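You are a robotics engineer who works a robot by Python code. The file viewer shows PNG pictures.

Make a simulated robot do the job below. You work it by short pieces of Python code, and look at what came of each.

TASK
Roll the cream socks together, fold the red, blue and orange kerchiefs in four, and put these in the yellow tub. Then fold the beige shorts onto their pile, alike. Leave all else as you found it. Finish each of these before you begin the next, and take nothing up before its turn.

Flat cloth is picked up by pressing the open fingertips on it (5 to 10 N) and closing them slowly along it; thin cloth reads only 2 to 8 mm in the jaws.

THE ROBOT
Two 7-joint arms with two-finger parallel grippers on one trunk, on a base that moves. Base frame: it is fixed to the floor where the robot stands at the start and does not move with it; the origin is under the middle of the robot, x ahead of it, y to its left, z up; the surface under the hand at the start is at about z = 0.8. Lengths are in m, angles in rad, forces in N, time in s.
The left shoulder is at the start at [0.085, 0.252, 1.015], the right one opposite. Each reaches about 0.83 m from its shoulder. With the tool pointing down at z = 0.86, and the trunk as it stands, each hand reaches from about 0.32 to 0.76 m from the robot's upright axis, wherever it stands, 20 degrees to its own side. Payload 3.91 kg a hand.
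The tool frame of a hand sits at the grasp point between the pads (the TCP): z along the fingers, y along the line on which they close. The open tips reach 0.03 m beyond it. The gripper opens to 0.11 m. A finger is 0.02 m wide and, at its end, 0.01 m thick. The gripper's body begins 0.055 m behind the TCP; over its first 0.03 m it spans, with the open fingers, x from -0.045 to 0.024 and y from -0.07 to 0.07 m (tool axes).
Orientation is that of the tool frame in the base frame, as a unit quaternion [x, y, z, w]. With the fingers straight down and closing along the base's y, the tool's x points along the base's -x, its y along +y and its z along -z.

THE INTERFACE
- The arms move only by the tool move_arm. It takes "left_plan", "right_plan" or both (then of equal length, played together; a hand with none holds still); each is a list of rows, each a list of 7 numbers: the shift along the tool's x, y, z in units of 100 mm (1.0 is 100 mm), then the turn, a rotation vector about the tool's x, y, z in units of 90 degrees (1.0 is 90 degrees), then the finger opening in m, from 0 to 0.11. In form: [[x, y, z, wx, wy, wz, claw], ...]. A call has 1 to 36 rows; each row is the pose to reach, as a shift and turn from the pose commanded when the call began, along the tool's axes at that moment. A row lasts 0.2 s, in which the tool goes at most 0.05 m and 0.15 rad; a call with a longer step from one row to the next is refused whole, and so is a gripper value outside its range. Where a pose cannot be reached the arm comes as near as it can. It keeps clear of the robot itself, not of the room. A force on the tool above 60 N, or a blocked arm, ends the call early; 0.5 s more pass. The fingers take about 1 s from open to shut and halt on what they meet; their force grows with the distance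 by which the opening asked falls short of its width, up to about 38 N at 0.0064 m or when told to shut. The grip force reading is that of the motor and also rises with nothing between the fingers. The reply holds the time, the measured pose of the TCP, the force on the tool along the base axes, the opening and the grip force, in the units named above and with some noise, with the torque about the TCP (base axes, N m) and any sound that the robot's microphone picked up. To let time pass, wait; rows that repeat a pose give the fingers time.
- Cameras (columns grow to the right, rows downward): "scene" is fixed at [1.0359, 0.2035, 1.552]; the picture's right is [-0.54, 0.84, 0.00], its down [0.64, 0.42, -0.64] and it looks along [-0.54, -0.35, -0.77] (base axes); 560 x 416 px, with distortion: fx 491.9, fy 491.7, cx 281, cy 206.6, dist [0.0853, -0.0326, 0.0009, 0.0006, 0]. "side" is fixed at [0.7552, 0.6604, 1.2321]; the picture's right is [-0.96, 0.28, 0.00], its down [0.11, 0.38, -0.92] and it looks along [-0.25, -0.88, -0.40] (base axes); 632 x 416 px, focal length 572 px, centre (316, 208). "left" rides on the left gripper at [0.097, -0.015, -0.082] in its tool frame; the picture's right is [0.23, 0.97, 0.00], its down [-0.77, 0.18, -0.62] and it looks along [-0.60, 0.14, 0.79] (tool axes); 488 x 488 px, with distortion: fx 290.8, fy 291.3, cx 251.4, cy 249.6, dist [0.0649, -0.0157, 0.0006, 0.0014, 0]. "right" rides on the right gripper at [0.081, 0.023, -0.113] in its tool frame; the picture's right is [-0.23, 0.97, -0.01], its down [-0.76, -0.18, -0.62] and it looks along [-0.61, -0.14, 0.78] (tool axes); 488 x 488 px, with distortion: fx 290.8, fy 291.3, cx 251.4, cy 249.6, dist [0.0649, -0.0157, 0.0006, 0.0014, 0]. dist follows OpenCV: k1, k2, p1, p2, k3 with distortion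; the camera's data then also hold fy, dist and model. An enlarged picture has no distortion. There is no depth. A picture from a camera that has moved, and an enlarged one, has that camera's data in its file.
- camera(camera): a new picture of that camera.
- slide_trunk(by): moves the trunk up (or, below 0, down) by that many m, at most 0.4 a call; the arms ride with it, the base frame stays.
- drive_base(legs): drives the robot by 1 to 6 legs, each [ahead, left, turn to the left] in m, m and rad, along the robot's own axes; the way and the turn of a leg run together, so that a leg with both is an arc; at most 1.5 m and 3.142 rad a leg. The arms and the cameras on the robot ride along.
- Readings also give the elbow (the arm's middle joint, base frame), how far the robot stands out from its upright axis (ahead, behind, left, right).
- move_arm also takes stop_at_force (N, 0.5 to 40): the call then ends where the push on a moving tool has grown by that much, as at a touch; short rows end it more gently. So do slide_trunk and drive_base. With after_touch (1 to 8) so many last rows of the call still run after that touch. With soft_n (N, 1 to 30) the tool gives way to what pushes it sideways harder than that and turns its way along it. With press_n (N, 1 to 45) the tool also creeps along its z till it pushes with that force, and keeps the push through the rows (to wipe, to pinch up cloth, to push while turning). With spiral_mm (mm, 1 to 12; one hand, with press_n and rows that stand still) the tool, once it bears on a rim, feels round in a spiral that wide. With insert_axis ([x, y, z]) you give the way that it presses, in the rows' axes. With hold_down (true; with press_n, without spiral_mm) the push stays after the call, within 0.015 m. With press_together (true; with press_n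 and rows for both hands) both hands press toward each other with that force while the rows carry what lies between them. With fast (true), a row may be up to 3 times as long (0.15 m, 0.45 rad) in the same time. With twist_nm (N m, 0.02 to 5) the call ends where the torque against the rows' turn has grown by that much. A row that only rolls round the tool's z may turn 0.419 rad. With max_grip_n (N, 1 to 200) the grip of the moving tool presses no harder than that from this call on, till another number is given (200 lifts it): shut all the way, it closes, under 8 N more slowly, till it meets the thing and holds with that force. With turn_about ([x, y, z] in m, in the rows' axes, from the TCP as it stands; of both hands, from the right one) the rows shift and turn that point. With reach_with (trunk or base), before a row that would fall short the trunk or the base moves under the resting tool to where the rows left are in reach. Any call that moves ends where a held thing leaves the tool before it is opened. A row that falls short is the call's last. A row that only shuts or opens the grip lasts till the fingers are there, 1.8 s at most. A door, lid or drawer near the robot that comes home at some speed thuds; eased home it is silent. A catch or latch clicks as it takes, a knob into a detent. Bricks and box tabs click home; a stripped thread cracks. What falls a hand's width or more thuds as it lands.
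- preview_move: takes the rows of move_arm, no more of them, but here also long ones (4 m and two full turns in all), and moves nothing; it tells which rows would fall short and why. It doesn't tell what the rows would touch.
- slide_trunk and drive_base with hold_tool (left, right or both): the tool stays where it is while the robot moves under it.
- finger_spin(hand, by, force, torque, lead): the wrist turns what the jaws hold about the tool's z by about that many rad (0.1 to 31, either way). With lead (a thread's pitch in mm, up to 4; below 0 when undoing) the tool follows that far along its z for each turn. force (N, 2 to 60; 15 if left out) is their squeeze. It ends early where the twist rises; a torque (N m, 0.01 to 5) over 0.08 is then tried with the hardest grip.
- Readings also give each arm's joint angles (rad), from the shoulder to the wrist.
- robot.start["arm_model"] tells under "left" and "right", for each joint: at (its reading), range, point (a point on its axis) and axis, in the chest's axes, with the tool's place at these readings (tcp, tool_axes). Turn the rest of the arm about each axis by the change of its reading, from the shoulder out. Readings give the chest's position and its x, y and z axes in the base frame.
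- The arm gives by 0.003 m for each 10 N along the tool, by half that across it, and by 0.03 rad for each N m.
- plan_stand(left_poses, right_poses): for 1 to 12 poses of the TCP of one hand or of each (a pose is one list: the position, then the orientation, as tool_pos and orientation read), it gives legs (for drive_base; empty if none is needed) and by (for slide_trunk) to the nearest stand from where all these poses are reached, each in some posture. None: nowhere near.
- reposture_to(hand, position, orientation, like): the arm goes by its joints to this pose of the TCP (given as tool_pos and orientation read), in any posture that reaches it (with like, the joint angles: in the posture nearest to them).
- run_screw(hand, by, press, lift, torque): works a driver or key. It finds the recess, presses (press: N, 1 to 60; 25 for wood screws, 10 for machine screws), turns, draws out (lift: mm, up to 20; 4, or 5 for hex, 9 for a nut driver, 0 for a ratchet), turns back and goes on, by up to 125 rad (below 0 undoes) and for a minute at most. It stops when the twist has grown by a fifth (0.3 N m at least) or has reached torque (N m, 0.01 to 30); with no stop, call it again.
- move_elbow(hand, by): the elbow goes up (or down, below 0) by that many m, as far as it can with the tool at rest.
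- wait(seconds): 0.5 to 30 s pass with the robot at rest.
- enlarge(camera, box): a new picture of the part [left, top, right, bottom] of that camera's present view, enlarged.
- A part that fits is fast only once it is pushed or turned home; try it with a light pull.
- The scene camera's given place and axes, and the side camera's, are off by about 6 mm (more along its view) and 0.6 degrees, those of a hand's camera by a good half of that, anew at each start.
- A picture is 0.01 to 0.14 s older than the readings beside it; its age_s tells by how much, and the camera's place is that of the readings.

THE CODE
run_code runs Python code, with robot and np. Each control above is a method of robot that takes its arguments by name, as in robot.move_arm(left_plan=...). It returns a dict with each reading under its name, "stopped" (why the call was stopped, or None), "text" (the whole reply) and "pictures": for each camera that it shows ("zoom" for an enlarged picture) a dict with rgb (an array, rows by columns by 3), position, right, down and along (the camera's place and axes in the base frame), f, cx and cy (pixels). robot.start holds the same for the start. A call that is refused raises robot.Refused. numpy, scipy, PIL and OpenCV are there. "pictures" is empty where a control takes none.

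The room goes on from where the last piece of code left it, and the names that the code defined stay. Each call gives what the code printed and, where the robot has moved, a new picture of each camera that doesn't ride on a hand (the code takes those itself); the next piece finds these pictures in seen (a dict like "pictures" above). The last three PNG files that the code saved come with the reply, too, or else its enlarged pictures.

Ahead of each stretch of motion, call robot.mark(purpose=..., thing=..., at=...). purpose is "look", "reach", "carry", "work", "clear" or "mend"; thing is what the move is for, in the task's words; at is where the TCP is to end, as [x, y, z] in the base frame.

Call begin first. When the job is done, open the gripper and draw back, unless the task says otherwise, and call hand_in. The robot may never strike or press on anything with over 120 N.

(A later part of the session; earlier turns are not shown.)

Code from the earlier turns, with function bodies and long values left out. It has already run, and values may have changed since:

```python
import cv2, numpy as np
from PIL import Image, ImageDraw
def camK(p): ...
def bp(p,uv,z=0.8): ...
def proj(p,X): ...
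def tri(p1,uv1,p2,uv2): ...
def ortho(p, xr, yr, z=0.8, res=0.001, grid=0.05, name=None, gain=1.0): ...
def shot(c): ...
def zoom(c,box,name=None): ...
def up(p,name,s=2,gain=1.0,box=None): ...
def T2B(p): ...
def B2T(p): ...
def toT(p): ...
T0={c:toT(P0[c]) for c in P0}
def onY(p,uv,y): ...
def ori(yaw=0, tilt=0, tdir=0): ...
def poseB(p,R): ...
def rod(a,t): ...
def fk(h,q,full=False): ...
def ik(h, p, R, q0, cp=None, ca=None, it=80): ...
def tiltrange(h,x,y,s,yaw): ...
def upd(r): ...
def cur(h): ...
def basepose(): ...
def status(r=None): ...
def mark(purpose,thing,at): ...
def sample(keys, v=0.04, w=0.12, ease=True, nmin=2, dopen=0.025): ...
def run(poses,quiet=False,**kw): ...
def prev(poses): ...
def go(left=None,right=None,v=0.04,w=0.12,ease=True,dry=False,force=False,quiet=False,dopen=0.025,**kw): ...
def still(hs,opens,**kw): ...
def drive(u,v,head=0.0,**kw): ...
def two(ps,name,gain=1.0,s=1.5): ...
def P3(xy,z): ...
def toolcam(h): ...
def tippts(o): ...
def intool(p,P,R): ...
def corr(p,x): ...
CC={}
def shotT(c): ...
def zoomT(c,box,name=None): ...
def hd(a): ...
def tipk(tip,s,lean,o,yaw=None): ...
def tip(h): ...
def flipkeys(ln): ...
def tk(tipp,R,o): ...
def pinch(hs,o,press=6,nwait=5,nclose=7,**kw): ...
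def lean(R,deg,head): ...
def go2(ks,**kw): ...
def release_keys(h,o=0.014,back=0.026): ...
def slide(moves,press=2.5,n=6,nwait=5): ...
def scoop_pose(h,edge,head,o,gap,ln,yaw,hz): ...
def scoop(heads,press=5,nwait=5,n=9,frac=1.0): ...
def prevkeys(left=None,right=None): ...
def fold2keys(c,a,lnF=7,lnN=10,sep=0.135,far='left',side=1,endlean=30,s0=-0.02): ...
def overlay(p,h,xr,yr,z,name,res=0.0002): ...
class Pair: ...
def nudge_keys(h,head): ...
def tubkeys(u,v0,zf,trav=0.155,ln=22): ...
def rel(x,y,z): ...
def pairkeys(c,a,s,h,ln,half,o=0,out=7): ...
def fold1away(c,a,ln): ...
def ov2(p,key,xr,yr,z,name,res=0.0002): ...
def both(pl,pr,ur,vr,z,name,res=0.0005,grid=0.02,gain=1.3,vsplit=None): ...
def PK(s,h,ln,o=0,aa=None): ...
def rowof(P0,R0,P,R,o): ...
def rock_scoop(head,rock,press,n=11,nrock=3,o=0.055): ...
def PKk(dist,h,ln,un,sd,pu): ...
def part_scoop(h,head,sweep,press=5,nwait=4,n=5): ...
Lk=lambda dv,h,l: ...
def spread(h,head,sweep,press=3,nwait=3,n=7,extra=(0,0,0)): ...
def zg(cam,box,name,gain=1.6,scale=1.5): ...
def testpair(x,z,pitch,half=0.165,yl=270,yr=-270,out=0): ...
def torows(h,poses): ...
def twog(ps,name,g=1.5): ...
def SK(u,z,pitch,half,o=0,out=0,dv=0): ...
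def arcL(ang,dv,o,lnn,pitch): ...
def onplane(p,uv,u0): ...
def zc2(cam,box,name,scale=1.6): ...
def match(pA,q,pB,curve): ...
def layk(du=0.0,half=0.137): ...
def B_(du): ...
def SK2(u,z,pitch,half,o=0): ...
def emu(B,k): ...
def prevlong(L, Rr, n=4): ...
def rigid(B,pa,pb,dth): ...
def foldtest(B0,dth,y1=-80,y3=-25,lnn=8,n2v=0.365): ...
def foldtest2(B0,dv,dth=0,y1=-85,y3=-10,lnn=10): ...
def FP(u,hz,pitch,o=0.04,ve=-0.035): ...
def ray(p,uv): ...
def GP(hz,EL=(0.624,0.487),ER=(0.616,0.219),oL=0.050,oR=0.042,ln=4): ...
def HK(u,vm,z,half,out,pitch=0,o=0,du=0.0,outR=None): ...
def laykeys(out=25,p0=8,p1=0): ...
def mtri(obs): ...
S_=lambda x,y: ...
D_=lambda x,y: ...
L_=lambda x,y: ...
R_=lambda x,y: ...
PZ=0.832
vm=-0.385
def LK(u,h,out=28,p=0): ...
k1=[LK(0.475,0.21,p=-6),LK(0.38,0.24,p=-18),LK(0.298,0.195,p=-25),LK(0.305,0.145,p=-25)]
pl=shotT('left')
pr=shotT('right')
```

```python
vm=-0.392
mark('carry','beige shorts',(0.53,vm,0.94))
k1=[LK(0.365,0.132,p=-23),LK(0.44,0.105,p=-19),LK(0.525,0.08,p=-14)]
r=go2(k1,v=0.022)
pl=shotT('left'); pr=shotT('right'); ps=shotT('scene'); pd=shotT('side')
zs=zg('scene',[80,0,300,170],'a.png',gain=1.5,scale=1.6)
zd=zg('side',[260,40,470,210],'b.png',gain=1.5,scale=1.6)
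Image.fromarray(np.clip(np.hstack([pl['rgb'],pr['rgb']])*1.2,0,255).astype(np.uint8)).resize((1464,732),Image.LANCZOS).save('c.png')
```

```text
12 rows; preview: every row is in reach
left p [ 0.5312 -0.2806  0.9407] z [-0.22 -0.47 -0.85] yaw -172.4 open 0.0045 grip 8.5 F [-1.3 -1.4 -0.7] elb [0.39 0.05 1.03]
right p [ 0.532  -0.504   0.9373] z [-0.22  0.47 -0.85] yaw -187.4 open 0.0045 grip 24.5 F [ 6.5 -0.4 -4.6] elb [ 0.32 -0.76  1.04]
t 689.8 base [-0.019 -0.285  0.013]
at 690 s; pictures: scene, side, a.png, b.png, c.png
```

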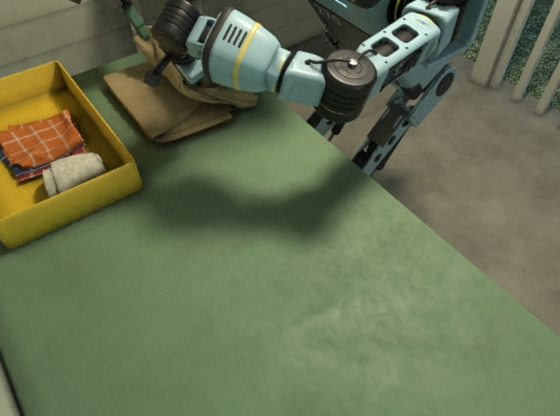

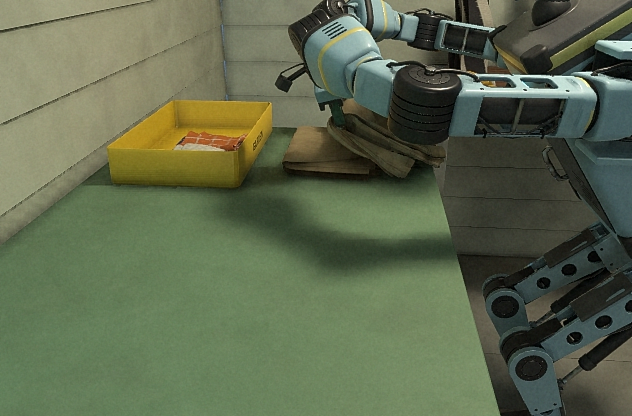

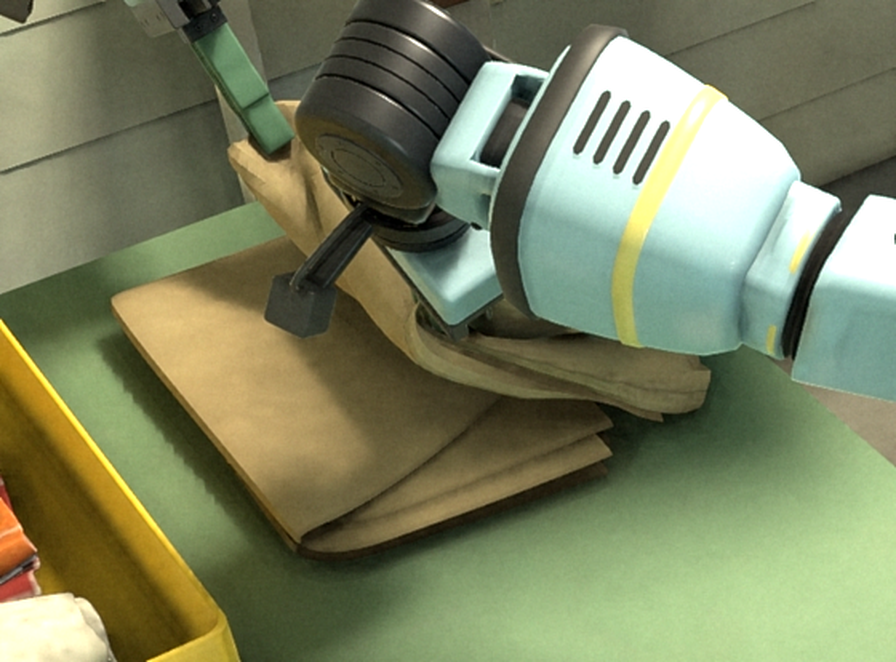

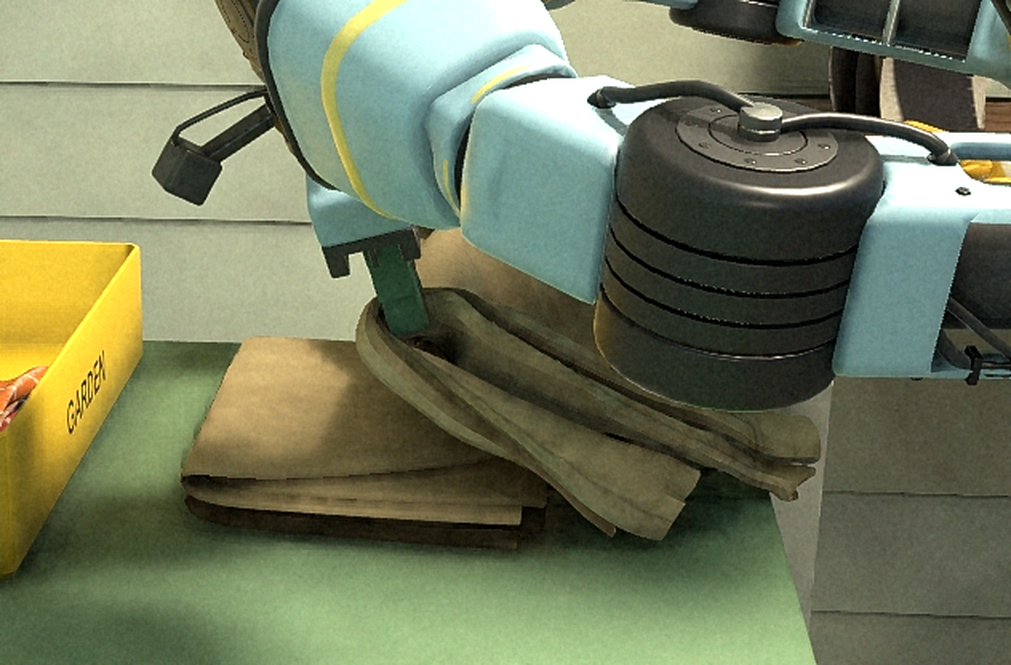

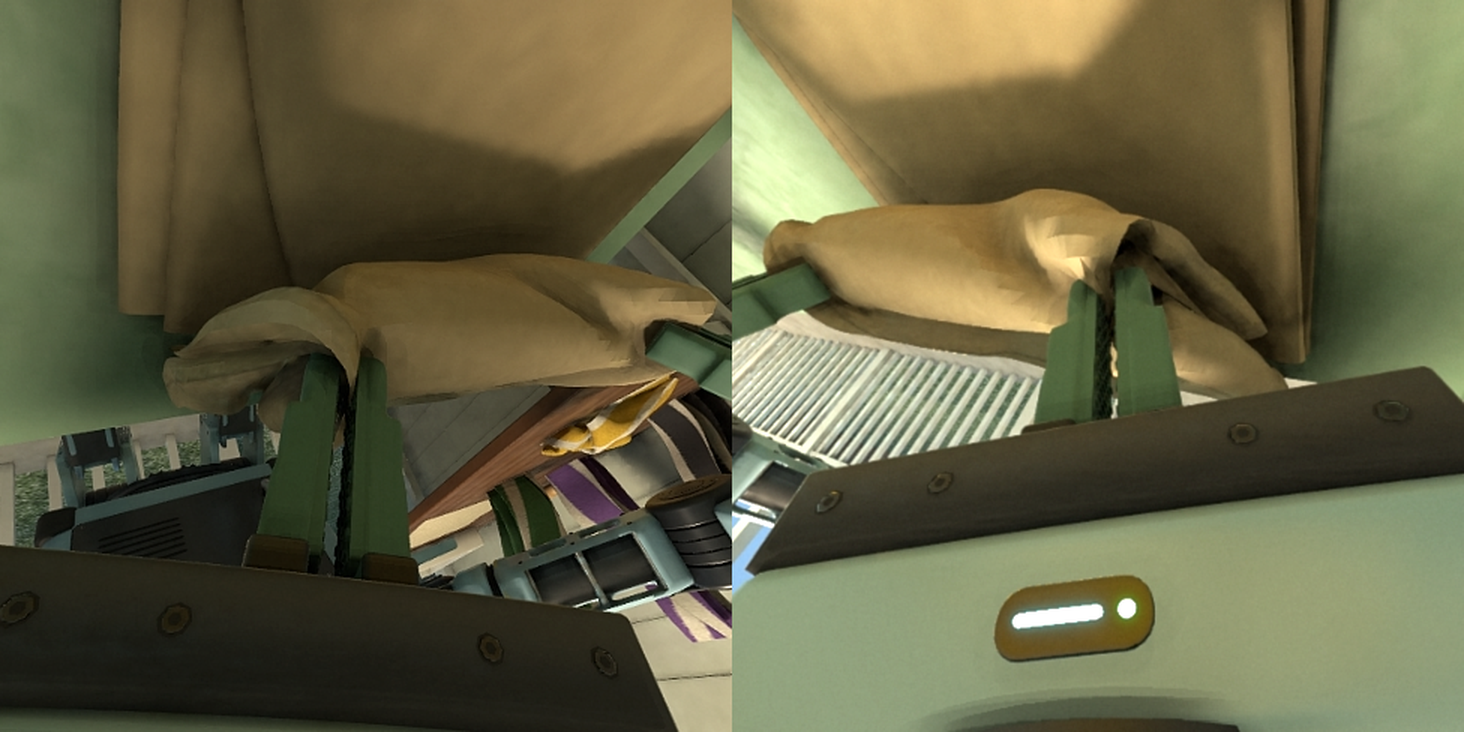

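```python
mark('carry','beige shorts',(0.618,vm,0.895))
r=go2([LK(0.575,0.058,p=-11),LK(0.614,0.034,p=-8)],v=0.018)
pl=shotT('left'); pr=shotT('right'); ps=shotT('scene'); pd=shotT('side')
zs=zg('scene',[80,0,300,170],'a.png',gain=1.5,scale=1.6)
zd=zg('side',[250,60,450,200],'b.png',gain=1.5,scale=1.6)
Image.fromarray(np.clip(np.hstack([pl['rgb'],pr['rgb']])*1.2,0,255).astype(np.uint8)).resize((1464,732),Image.LANCZOS).save('c.png')
```

```text
7 rows; preview: every row is in reach
left p [ 0.6167 -0.2804  0.8959] z [-0.12 -0.47 -0.87] yaw -176.0 open 0.0045 grip 8.7 F [-1.7 -1.9 -0.1] elb [ 0.39 -0.01  1.02]
right p [ 0.6169 -0.504   0.8924] z [-0.12  0.47 -0.88] yaw -184.6 open 0.0045 grip 24.3 F [ 6.2  0.5 -4.2] elb [ 0.35 -0.71  1.03]
t 691.7 base [-0.019 -0.285  0.013]
at 692 s; pictures: scene, side, a.png, b.png, c.png
```

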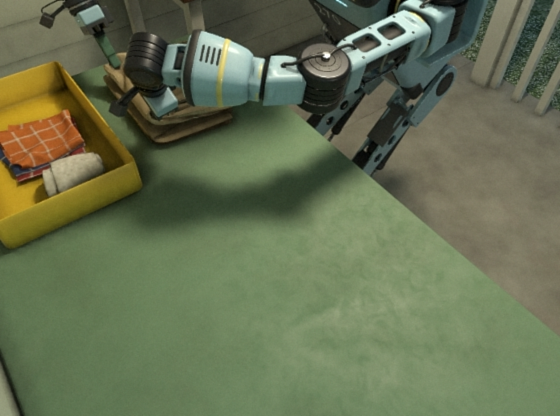

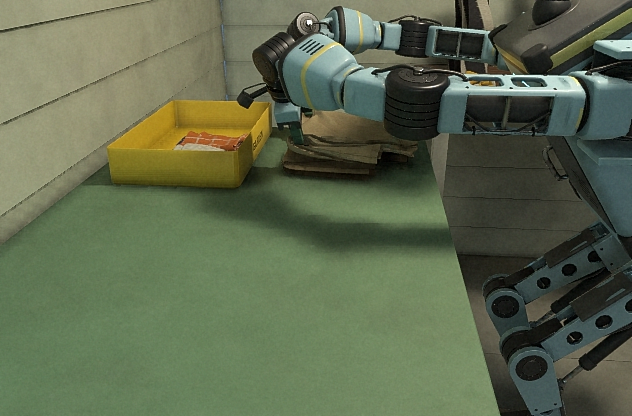

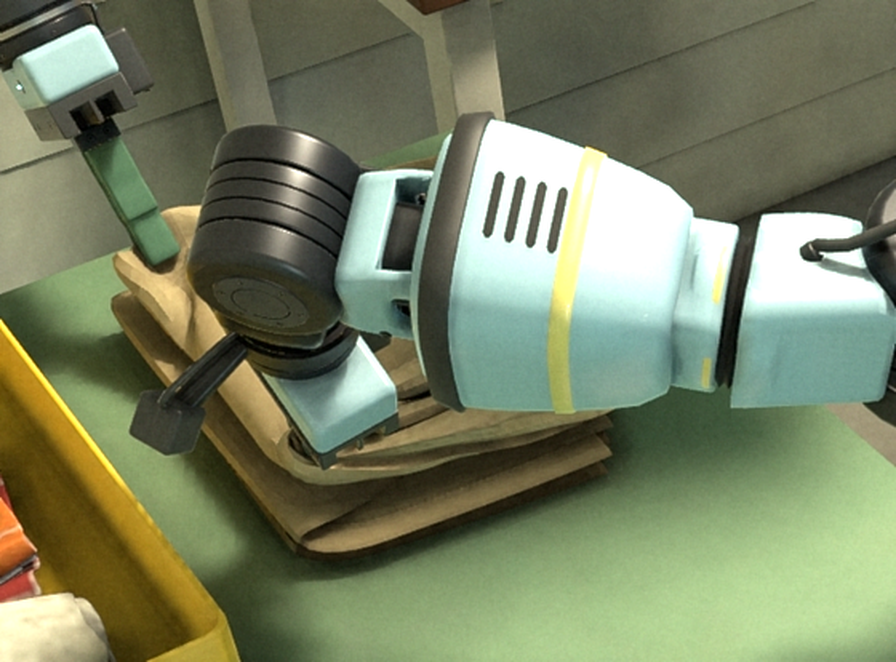

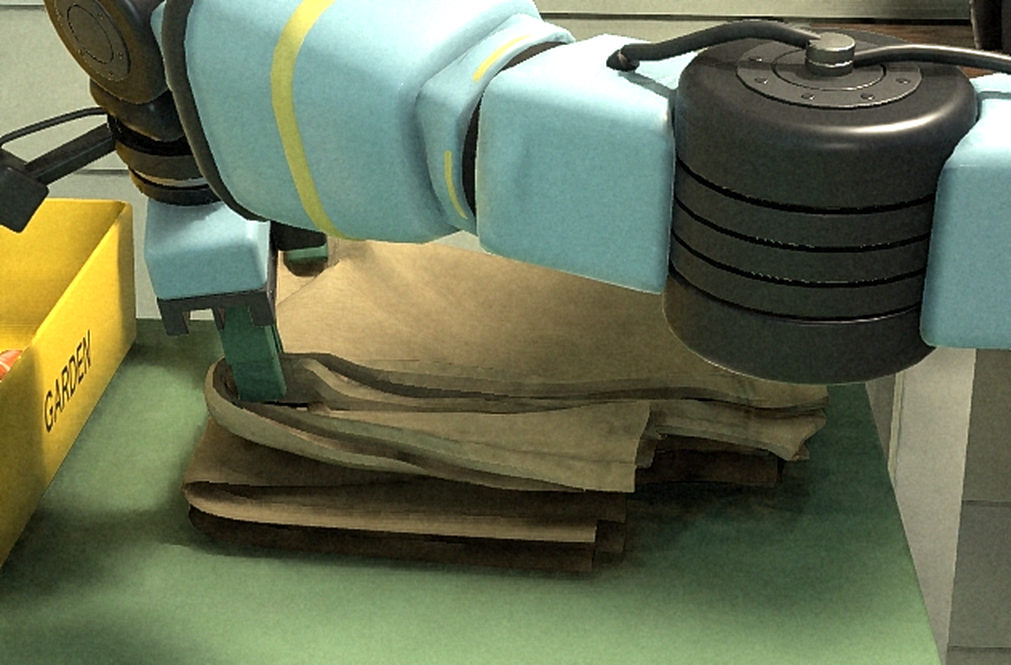

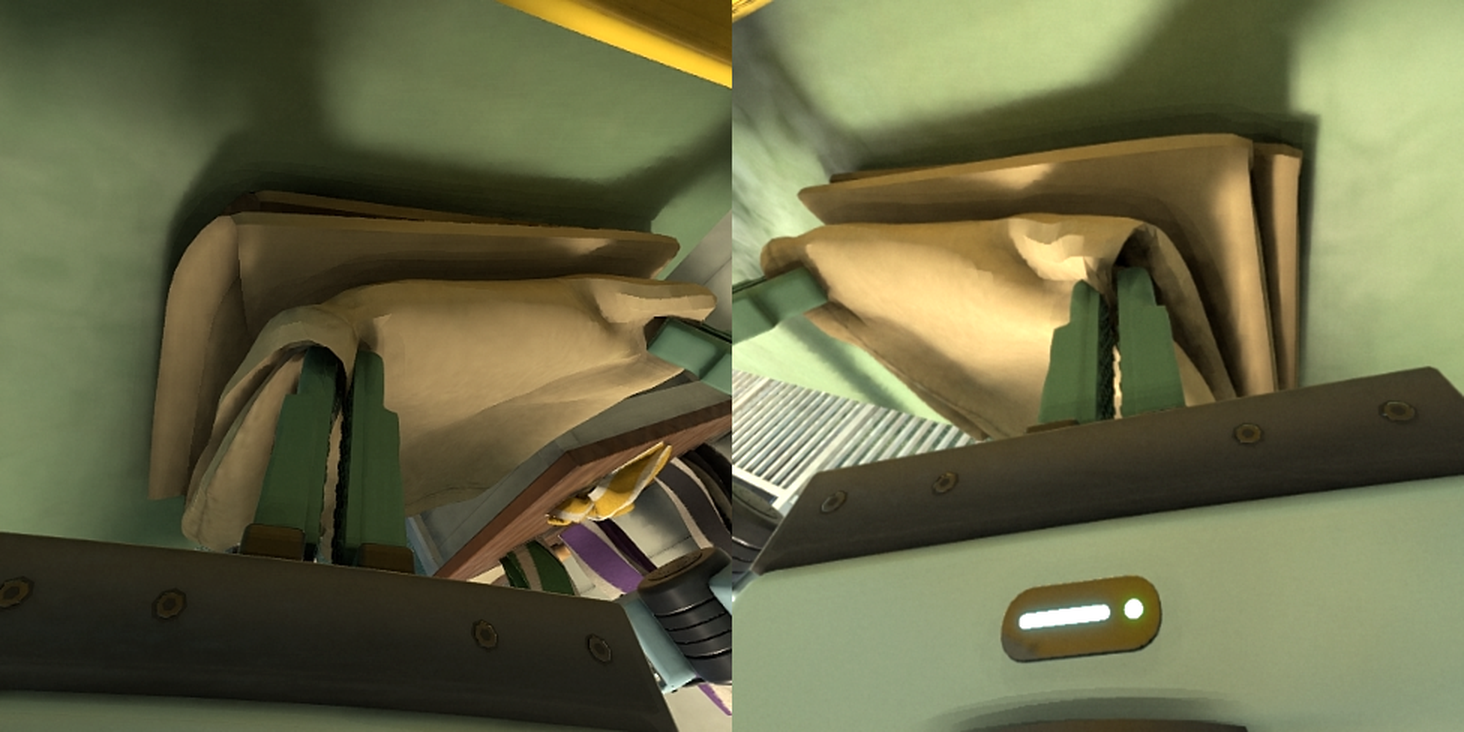

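```python
mark('carry','beige shorts',(0.633,vm,0.885))
r=go2([LK(0.632,0.025,out=35,p=0)],v=0.012,w=0.07)
zd=zg('side',[250,60,450,200],'a.png',gain=1.5,scale=1.6)
pl=shotT('left'); pr=shotT('right'); print(pl['position'],pr['position'])
Image.fromarray(np.clip(np.hstack([pl['rgb'],pr['rgb']])*1.2,0,255).astype(np.uint8)).resize((1464,732),Image.LANCZOS).save('c.png')
```

```text
5 rows; preview: every row is in reach
left p [ 0.6323 -0.2774  0.8844] z [-0.01 -0.57 -0.82] yaw -180.0 open 0.0045 grip 8.0 F [-2.  -2.7 -0.1] elb [0.39 0.02 1.  ]
right p [ 0.6322 -0.5076  0.8827] z [-0.    0.57 -0.82] yaw -179.9 open 0.0045 grip 24.5 F [ 6.4  0.8 -3.7] elb [ 0.34 -0.72  1.01]
t 693.2 base [-0.019 -0.285  0.013]
[ 0.72974428 -0.21519063  0.9569323 ] [ 0.71059182 -0.58331316  0.96672037]
at 693 s; pictures: scene, side, a.png, c.png
```

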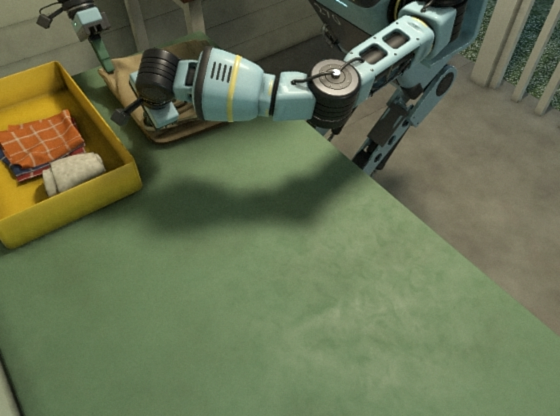

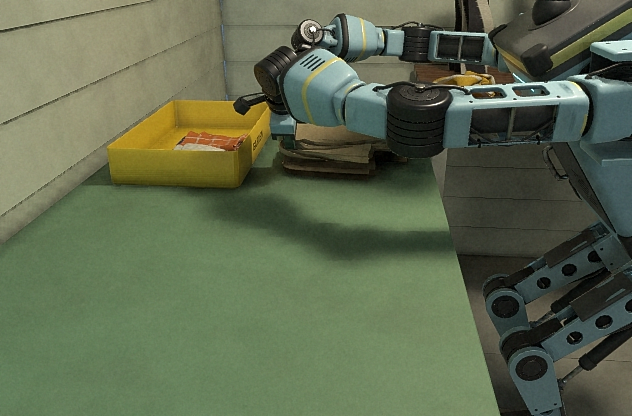

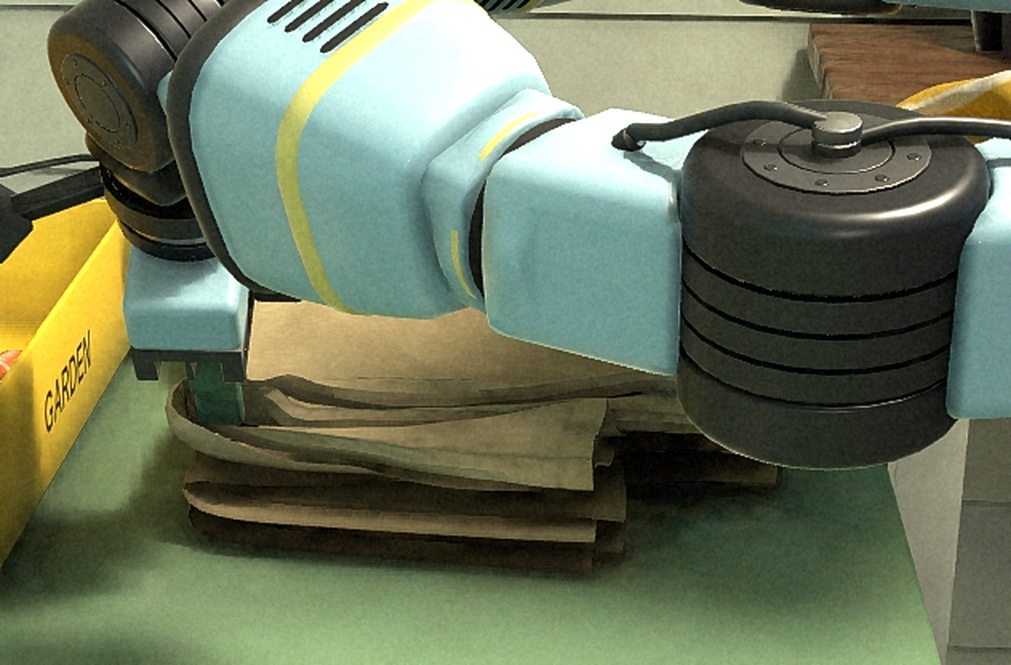

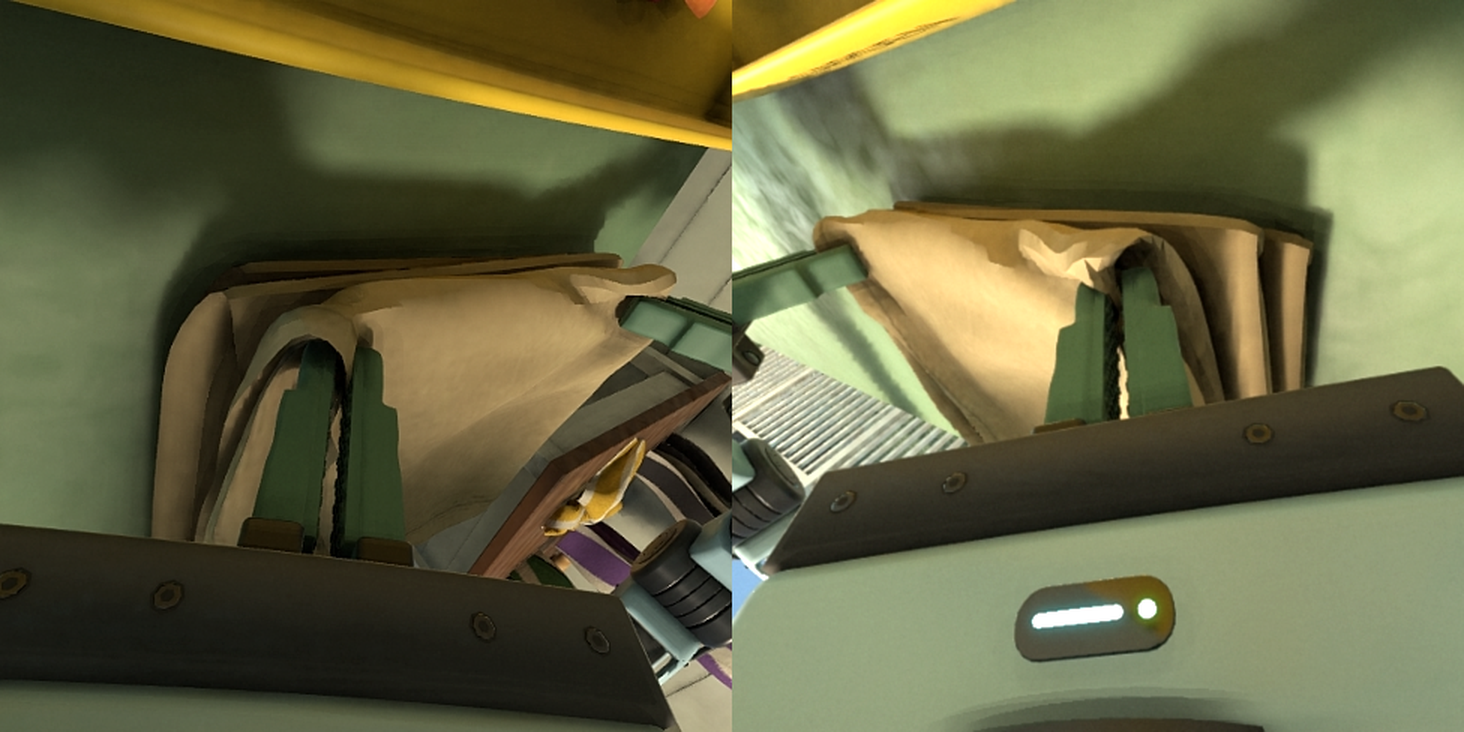

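```python
def RK(u,half,h,out,o): return HK(u,vm,PZ+h,half,out,0,o)
ks=[RK(0.632,0.108,0.029,35,0.018),RK(0.632,0.142,0.043,35,0.024),RK(0.625,0.165,0.085,28,0.04),RK(0.585,0.185,0.19,14,0.06)]
mark('clear','beige shorts',(0.585,vm,1.05))
r=go2(ks,v=[0.008,0.014,0.025,0.035],dopen=0.009)
pl=shotT('left'); pr=shotT('right'); ps=shotT('scene'); pd=shotT('side')
zs=zg('scene',[80,0,300,170],'a.png',gain=1.5,scale=1.6)
zd=zg('side',[250,80,450,200],'b.png',gain=1.5,scale=1.6)
Image.fromarray(np.clip(np.hstack([pl['rgb'],pr['rgb']])*1.2,0,255).astype(np.uint8)).resize((1464,732),Image.LANCZOS).save('c.png')
```

```text
12 rows; preview: every row is in reach
left p [ 0.5841 -0.1991  1.0544] z [ 0.01 -0.24 -0.97] yaw -179.8 open 0.0602 grip 0.0 F [-1.2 -0.4 -0.5] elb [0.37 0.04 1.12]
right p [ 0.5854 -0.5855  1.0508] z [ 0.    0.24 -0.97] yaw -179.7 open 0.0625 grip 0.1 F [ 7.2 -0.8 -4.5] elb [ 0.32 -0.73  1.11]
t 696.4 base [-0.019 -0.285  0.013]
at 696 s; pictures: scene, side, a.png, b.png, c.png
```

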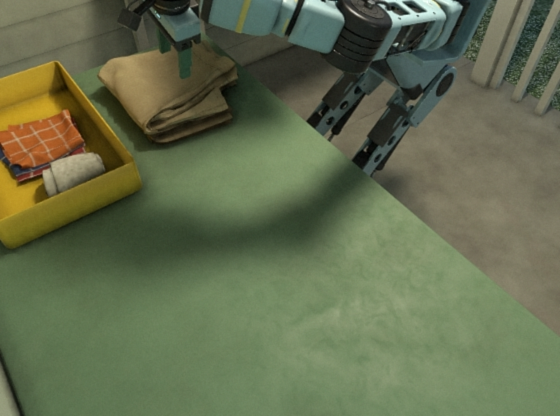

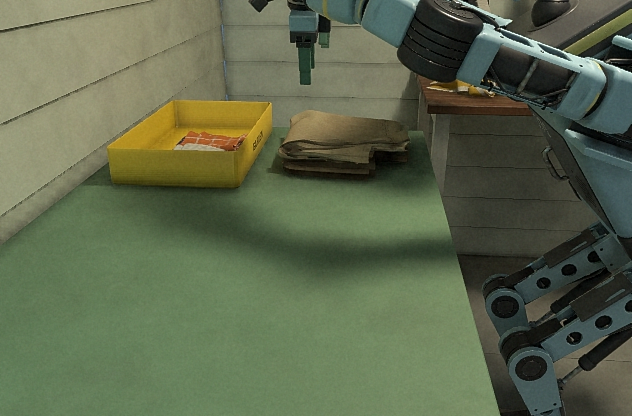

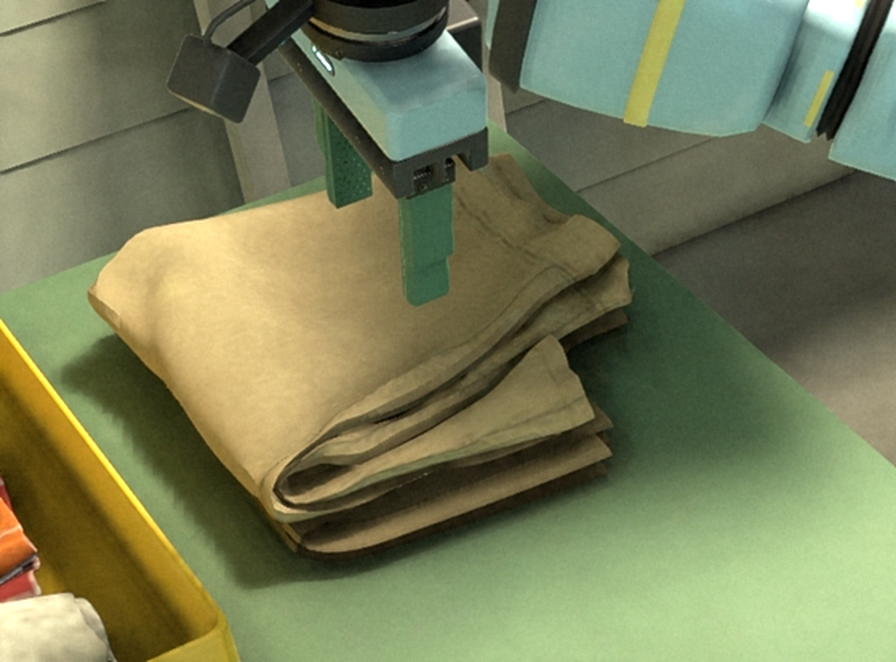

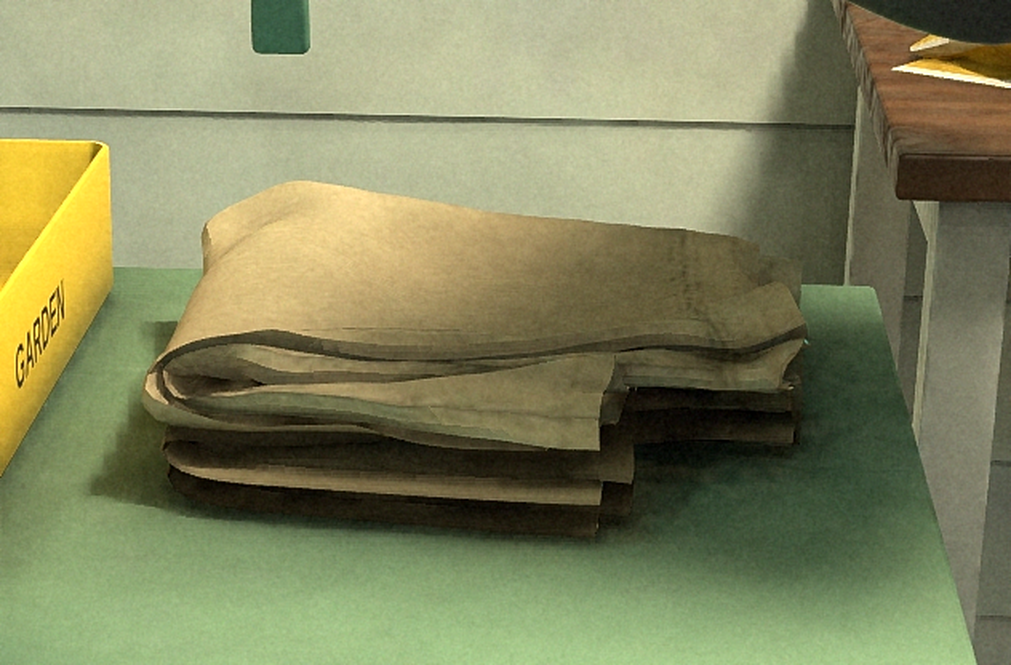

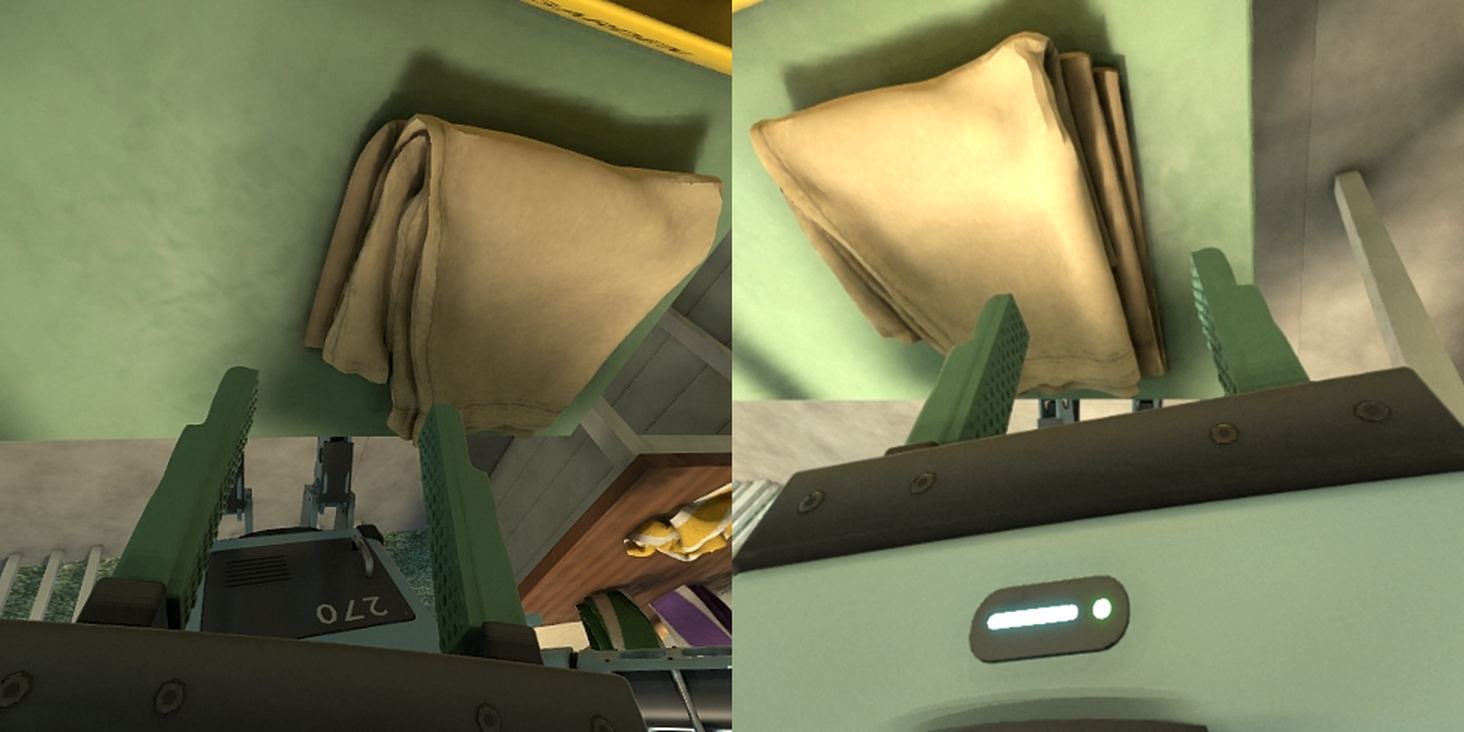

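```python
zr=zg('right',[130,0,290,160],'a.png',gain=1.1,scale=1.6)
ortho(pr,(0.33,0.72),(-0.58,-0.18),0.865,0.0005,grid=0.02,name='b.png',gain=1.0)
ortho(zs,(0.33,0.72),(-0.58,-0.18),0.865,0.0005,grid=0.02,name='c.png',gain=1.4)
print('corner tip',mtri([S_(90,292),D_(203,235),R_(1035,35),L_(722,182)]))
print('hump',mtri([S_(140,232),D_(300,181),R_(1068,125)]))
print('waist right',mtri([S_(508,155),D_(800,260),R_(1139,388)]))
print('fold left',mtri([S_(262,490),D_(146,385),L_(425,116),R_(752,128)]))
```

```text
corner tip (array([ 0.6603, -0.508 ,  0.8535]), [0.0104, 0.0061, 0.0016, 0.0043])
hump (array([ 0.6156, -0.5203,  0.8736]), [0.0113, 0.0117, 0.0035])
waist right (array([ 0.3668, -0.5112,  0.8402]), [0.0103, 0.0134, 0.0064])
fold left (array([ 0.6546, -0.2705,  0.8534]), [0.0051, 0.0045, 0.0034, 0.0021])
at 696 s; pictures: a.png, b.png, c.png
```

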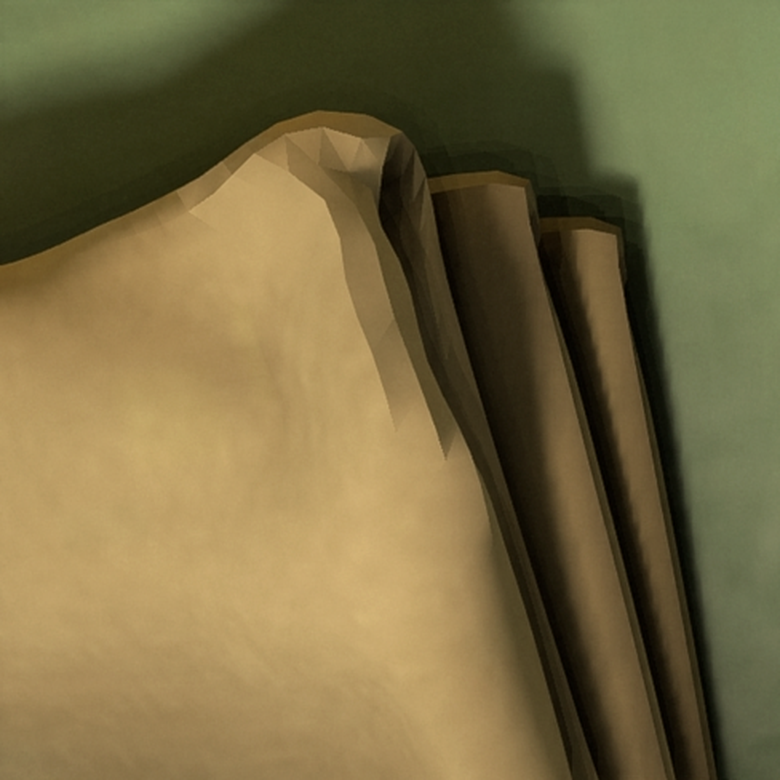

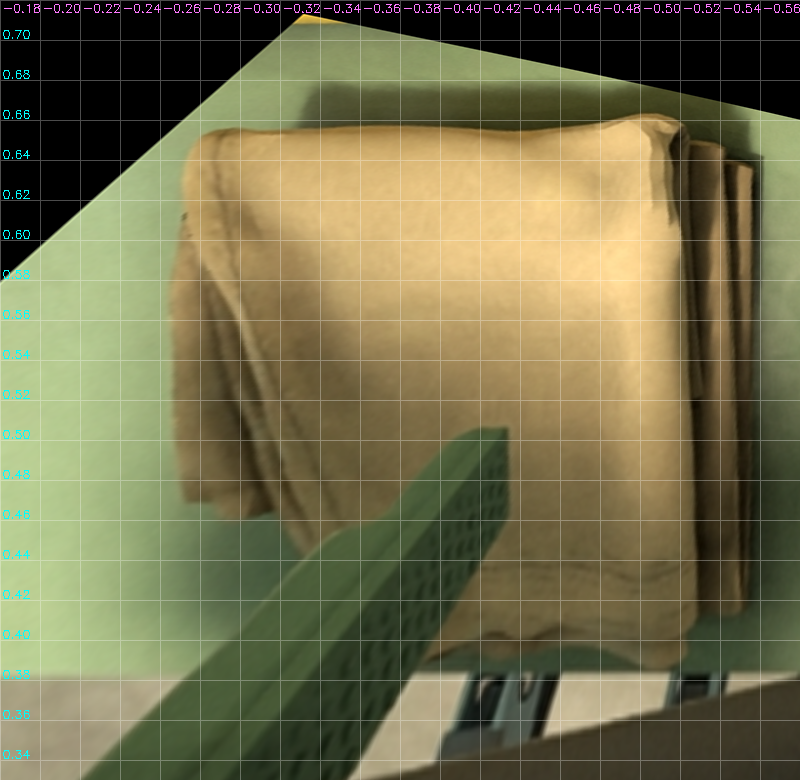

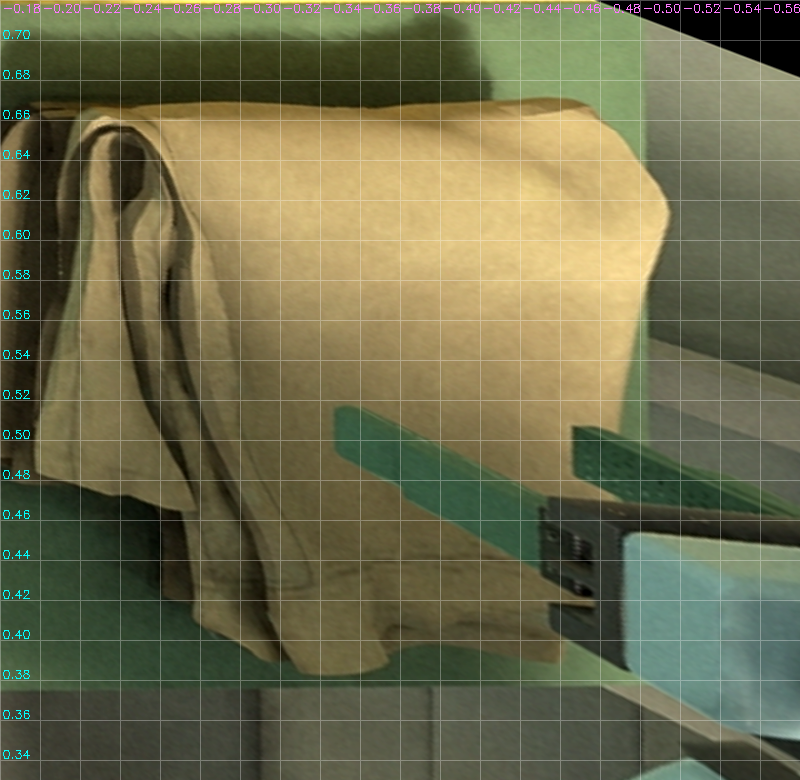

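```python
def onv(p,uv,v0):
    c,v=ray(p,np.array([uv],float)); return np.round(c+v[0]*(v0-c[1])/v[0,1],3)
print('hump',onv(zd,(300/1.6,181/1.6),-0.505))
print('mid right edge',onv(zd,(520/1.6,215/1.6),-0.505))
print('left loop top',onv(zd,(265/1.6,331/1.6),-0.275),'pile top left',onv(zd,(170/1.6,440/1.6),-0.245))
c0=toT(T0['side']); c0=corr(c0,CC['side']) if 'side' in CC else c0
print('pile top right (start)',onv(c0,(330,127.5),-0.52))
zt=zg('scene',[0,60,150,250],'a.png',gain=1.1,scale=1.6)
zt2=zg('side',[100,90,280,195],'b.png',gain=1.1,scale=1.6)
```

```text
hump [ 0.611 -0.505  0.889]
mid right edge [ 0.502 -0.505  0.875]
left loop top [ 0.601 -0.275  0.881] pile top left [ 0.638 -0.245  0.842]
pile top right (start) [ 0.825 -0.52   0.768]
at 696 s; pictures: a.png, b.png
```

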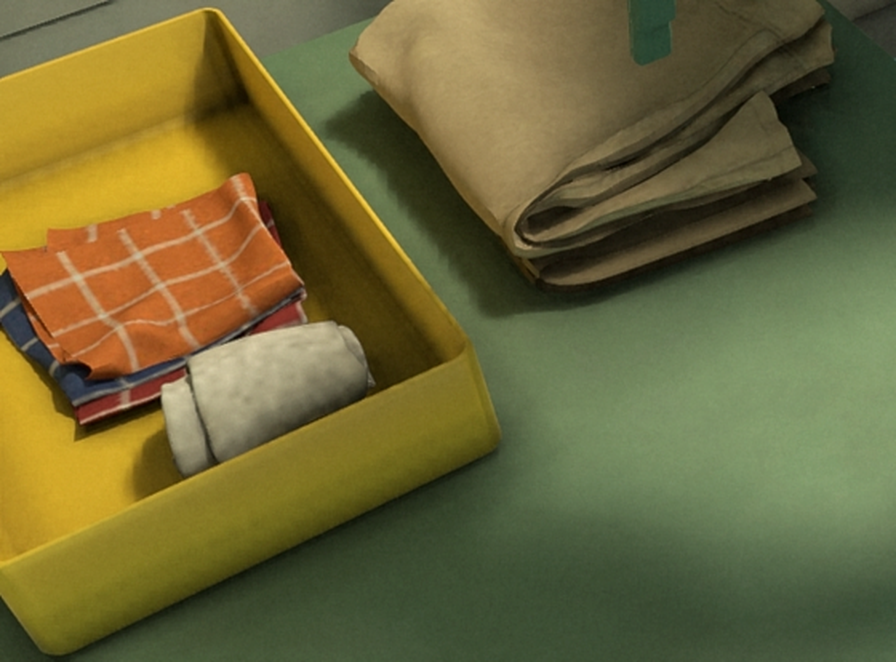

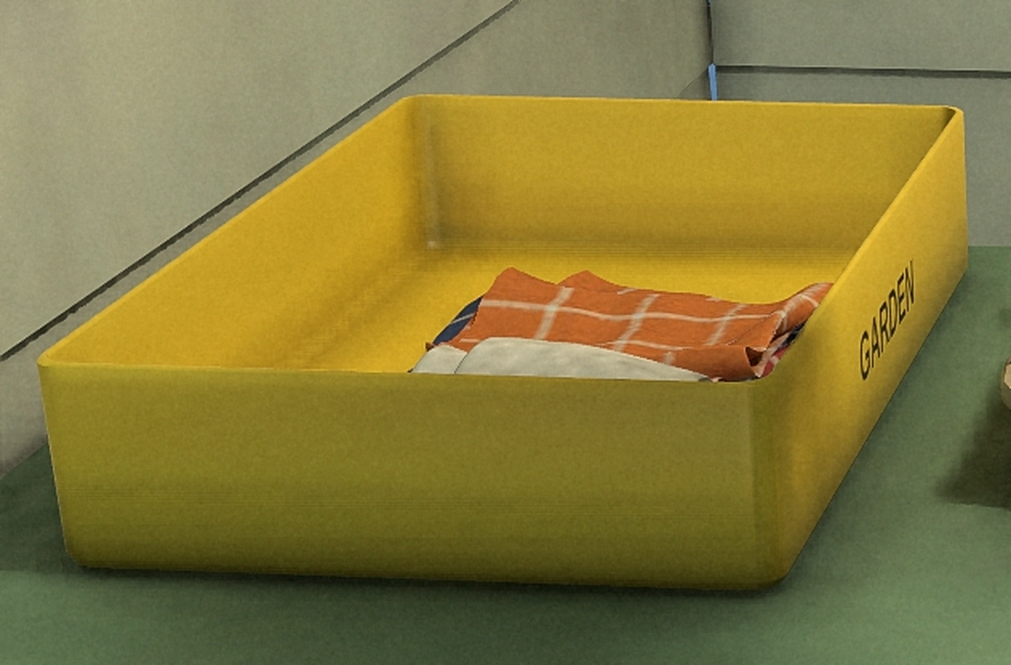

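```python
mark('work','beige shorts',(0.612,-0.475,0.88))
r=go(right=[tk((0.606,-0.485,0.93),ori(-180,3,90),0.036),tk((0.612,-0.468,0.858),ori(-180,0,90),0.03)],v=[0.04,0.02])
r=spread('right',-90,0.022,press=4,nwait=3,n=5)
zd=zg('side',[250,80,450,200],'b.png',gain=1.5,scale=1.6)
pr=shotT('right'); Image.fromarray(np.clip(pr['rgb']*1.2,0,255).astype(np.uint8)).resize((732,732),Image.LANCZOS).save('c.png')
```

```text
9 rows; preview: every row is in reach
left p [ 0.5845 -0.1987  1.0539] z [ 0.01 -0.24 -0.97] yaw -179.8 open 0.0602 grip 0.1 F [-1.2 -0.3 -0.2] elb [0.37 0.04 1.12]
right p [ 0.6118 -0.4673  0.8874] z [-0. -0. -1.] yaw -180.3 open 0.0305 grip 0.1 F [ 6.8 -0.8 -4.5] elb [ 0.37 -0.66  1.06]
t 698.6 base [-0.019 -0.285  0.013]
left p [ 0.5839 -0.1985  1.054 ] z [ 0.01 -0.24 -0.97] yaw -179.8 open 0.0602 grip 0.0 F [-0.9 -0.2 -0.2] elb [0.37 0.04 1.12]
right p [ 0.6114 -0.4765  0.8694] z [ 0.  0. -1.] yaw -180.1 open 0.0515 grip 0.0 F [7.1 2.4 2.3] elb [ 0.37 -0.67  1.05]
t 700.6 base [-0.019 -0.285  0.013]
at 701 s; pictures: scene, side, b.png, c.png
```

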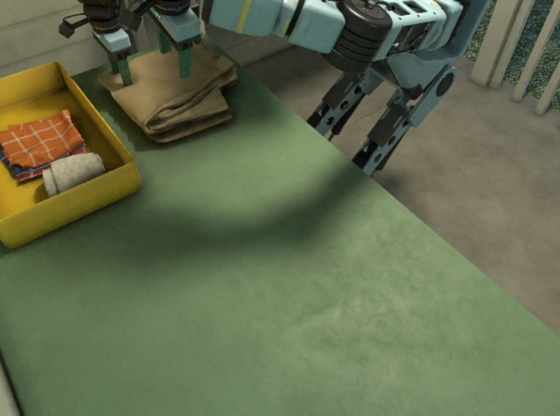

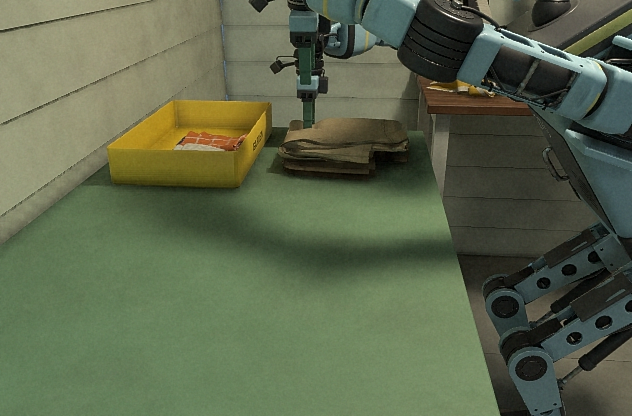

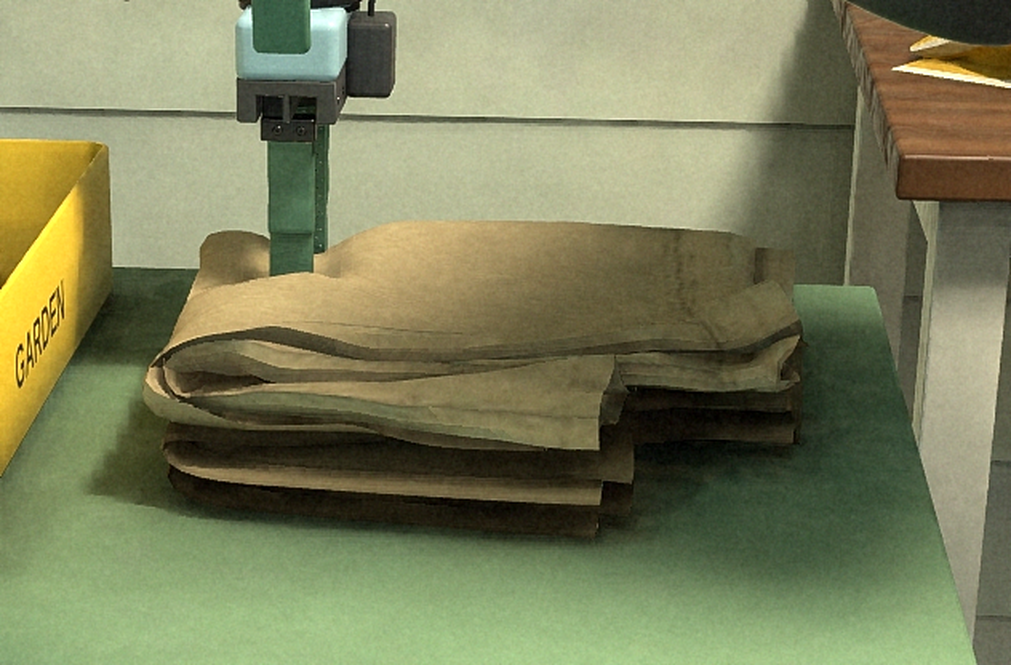

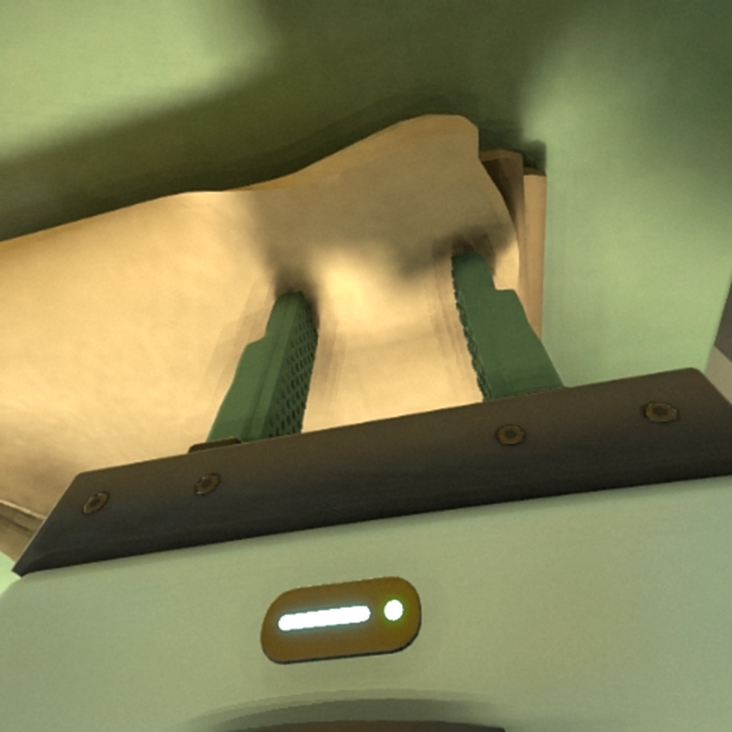

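```python
mark('clear','beige shorts',(0.47,-0.53,1.09))
pL,RL=cur('left')
Rs=[tk((0.611,-0.477,0.90),ori(-180),0.056),tk((0.57,-0.50,1.0),ori(-180,5,90),0.075),tk((0.47,-0.53,1.06),ori(-180,8,90),0.09)]
Ls=[(pL+np.array([-0.01,0.005,0.003]),RL,0.064),(pL+np.array([-0.05,0.04,0.02]),ori(180,11,-90),0.075),tk((0.47,-0.11,1.06),ori(180,8,-90),0.09)]
r=go(left=Ls,right=Rs,v=[0.02,0.04,0.04])
pl=shotT('left'); pr=shotT('right'); ps=shotT('scene'); pd=shotT('side')
zs=zg('scene',[80,0,300,170],'a.png',gain=1.5,scale=1.6)
zd=zg('side',[250,80,450,200],'b.png',gain=1.5,scale=1.6)
Image.fromarray(np.clip(np.hstack([pl['rgb'],pr['rgb']])*1.1,0,255).astype(np.uint8)).resize((1464,732),Image.LANCZOS).save('c.png')
```

```text
11 rows; preview: every row is in reach
left p [ 0.4706 -0.1054  1.0895] z [-0.   -0.15 -0.99] yaw -180.2 open 0.0902 grip 0.1 F [-1.2 -0.3  0. ] elb [0.32 0.15 1.13]
right p [ 0.4711 -0.5356  1.0866] z [-0.01  0.14 -0.99] yaw -180.2 open 0.09 grip 0.1 F [ 7.1 -0.3 -4.6] elb [ 0.29 -0.76  1.13]
t 703.6 base [-0.019 -0.285  0.013]
at 704 s; pictures: scene, side, a.png, b.png, c.png
```

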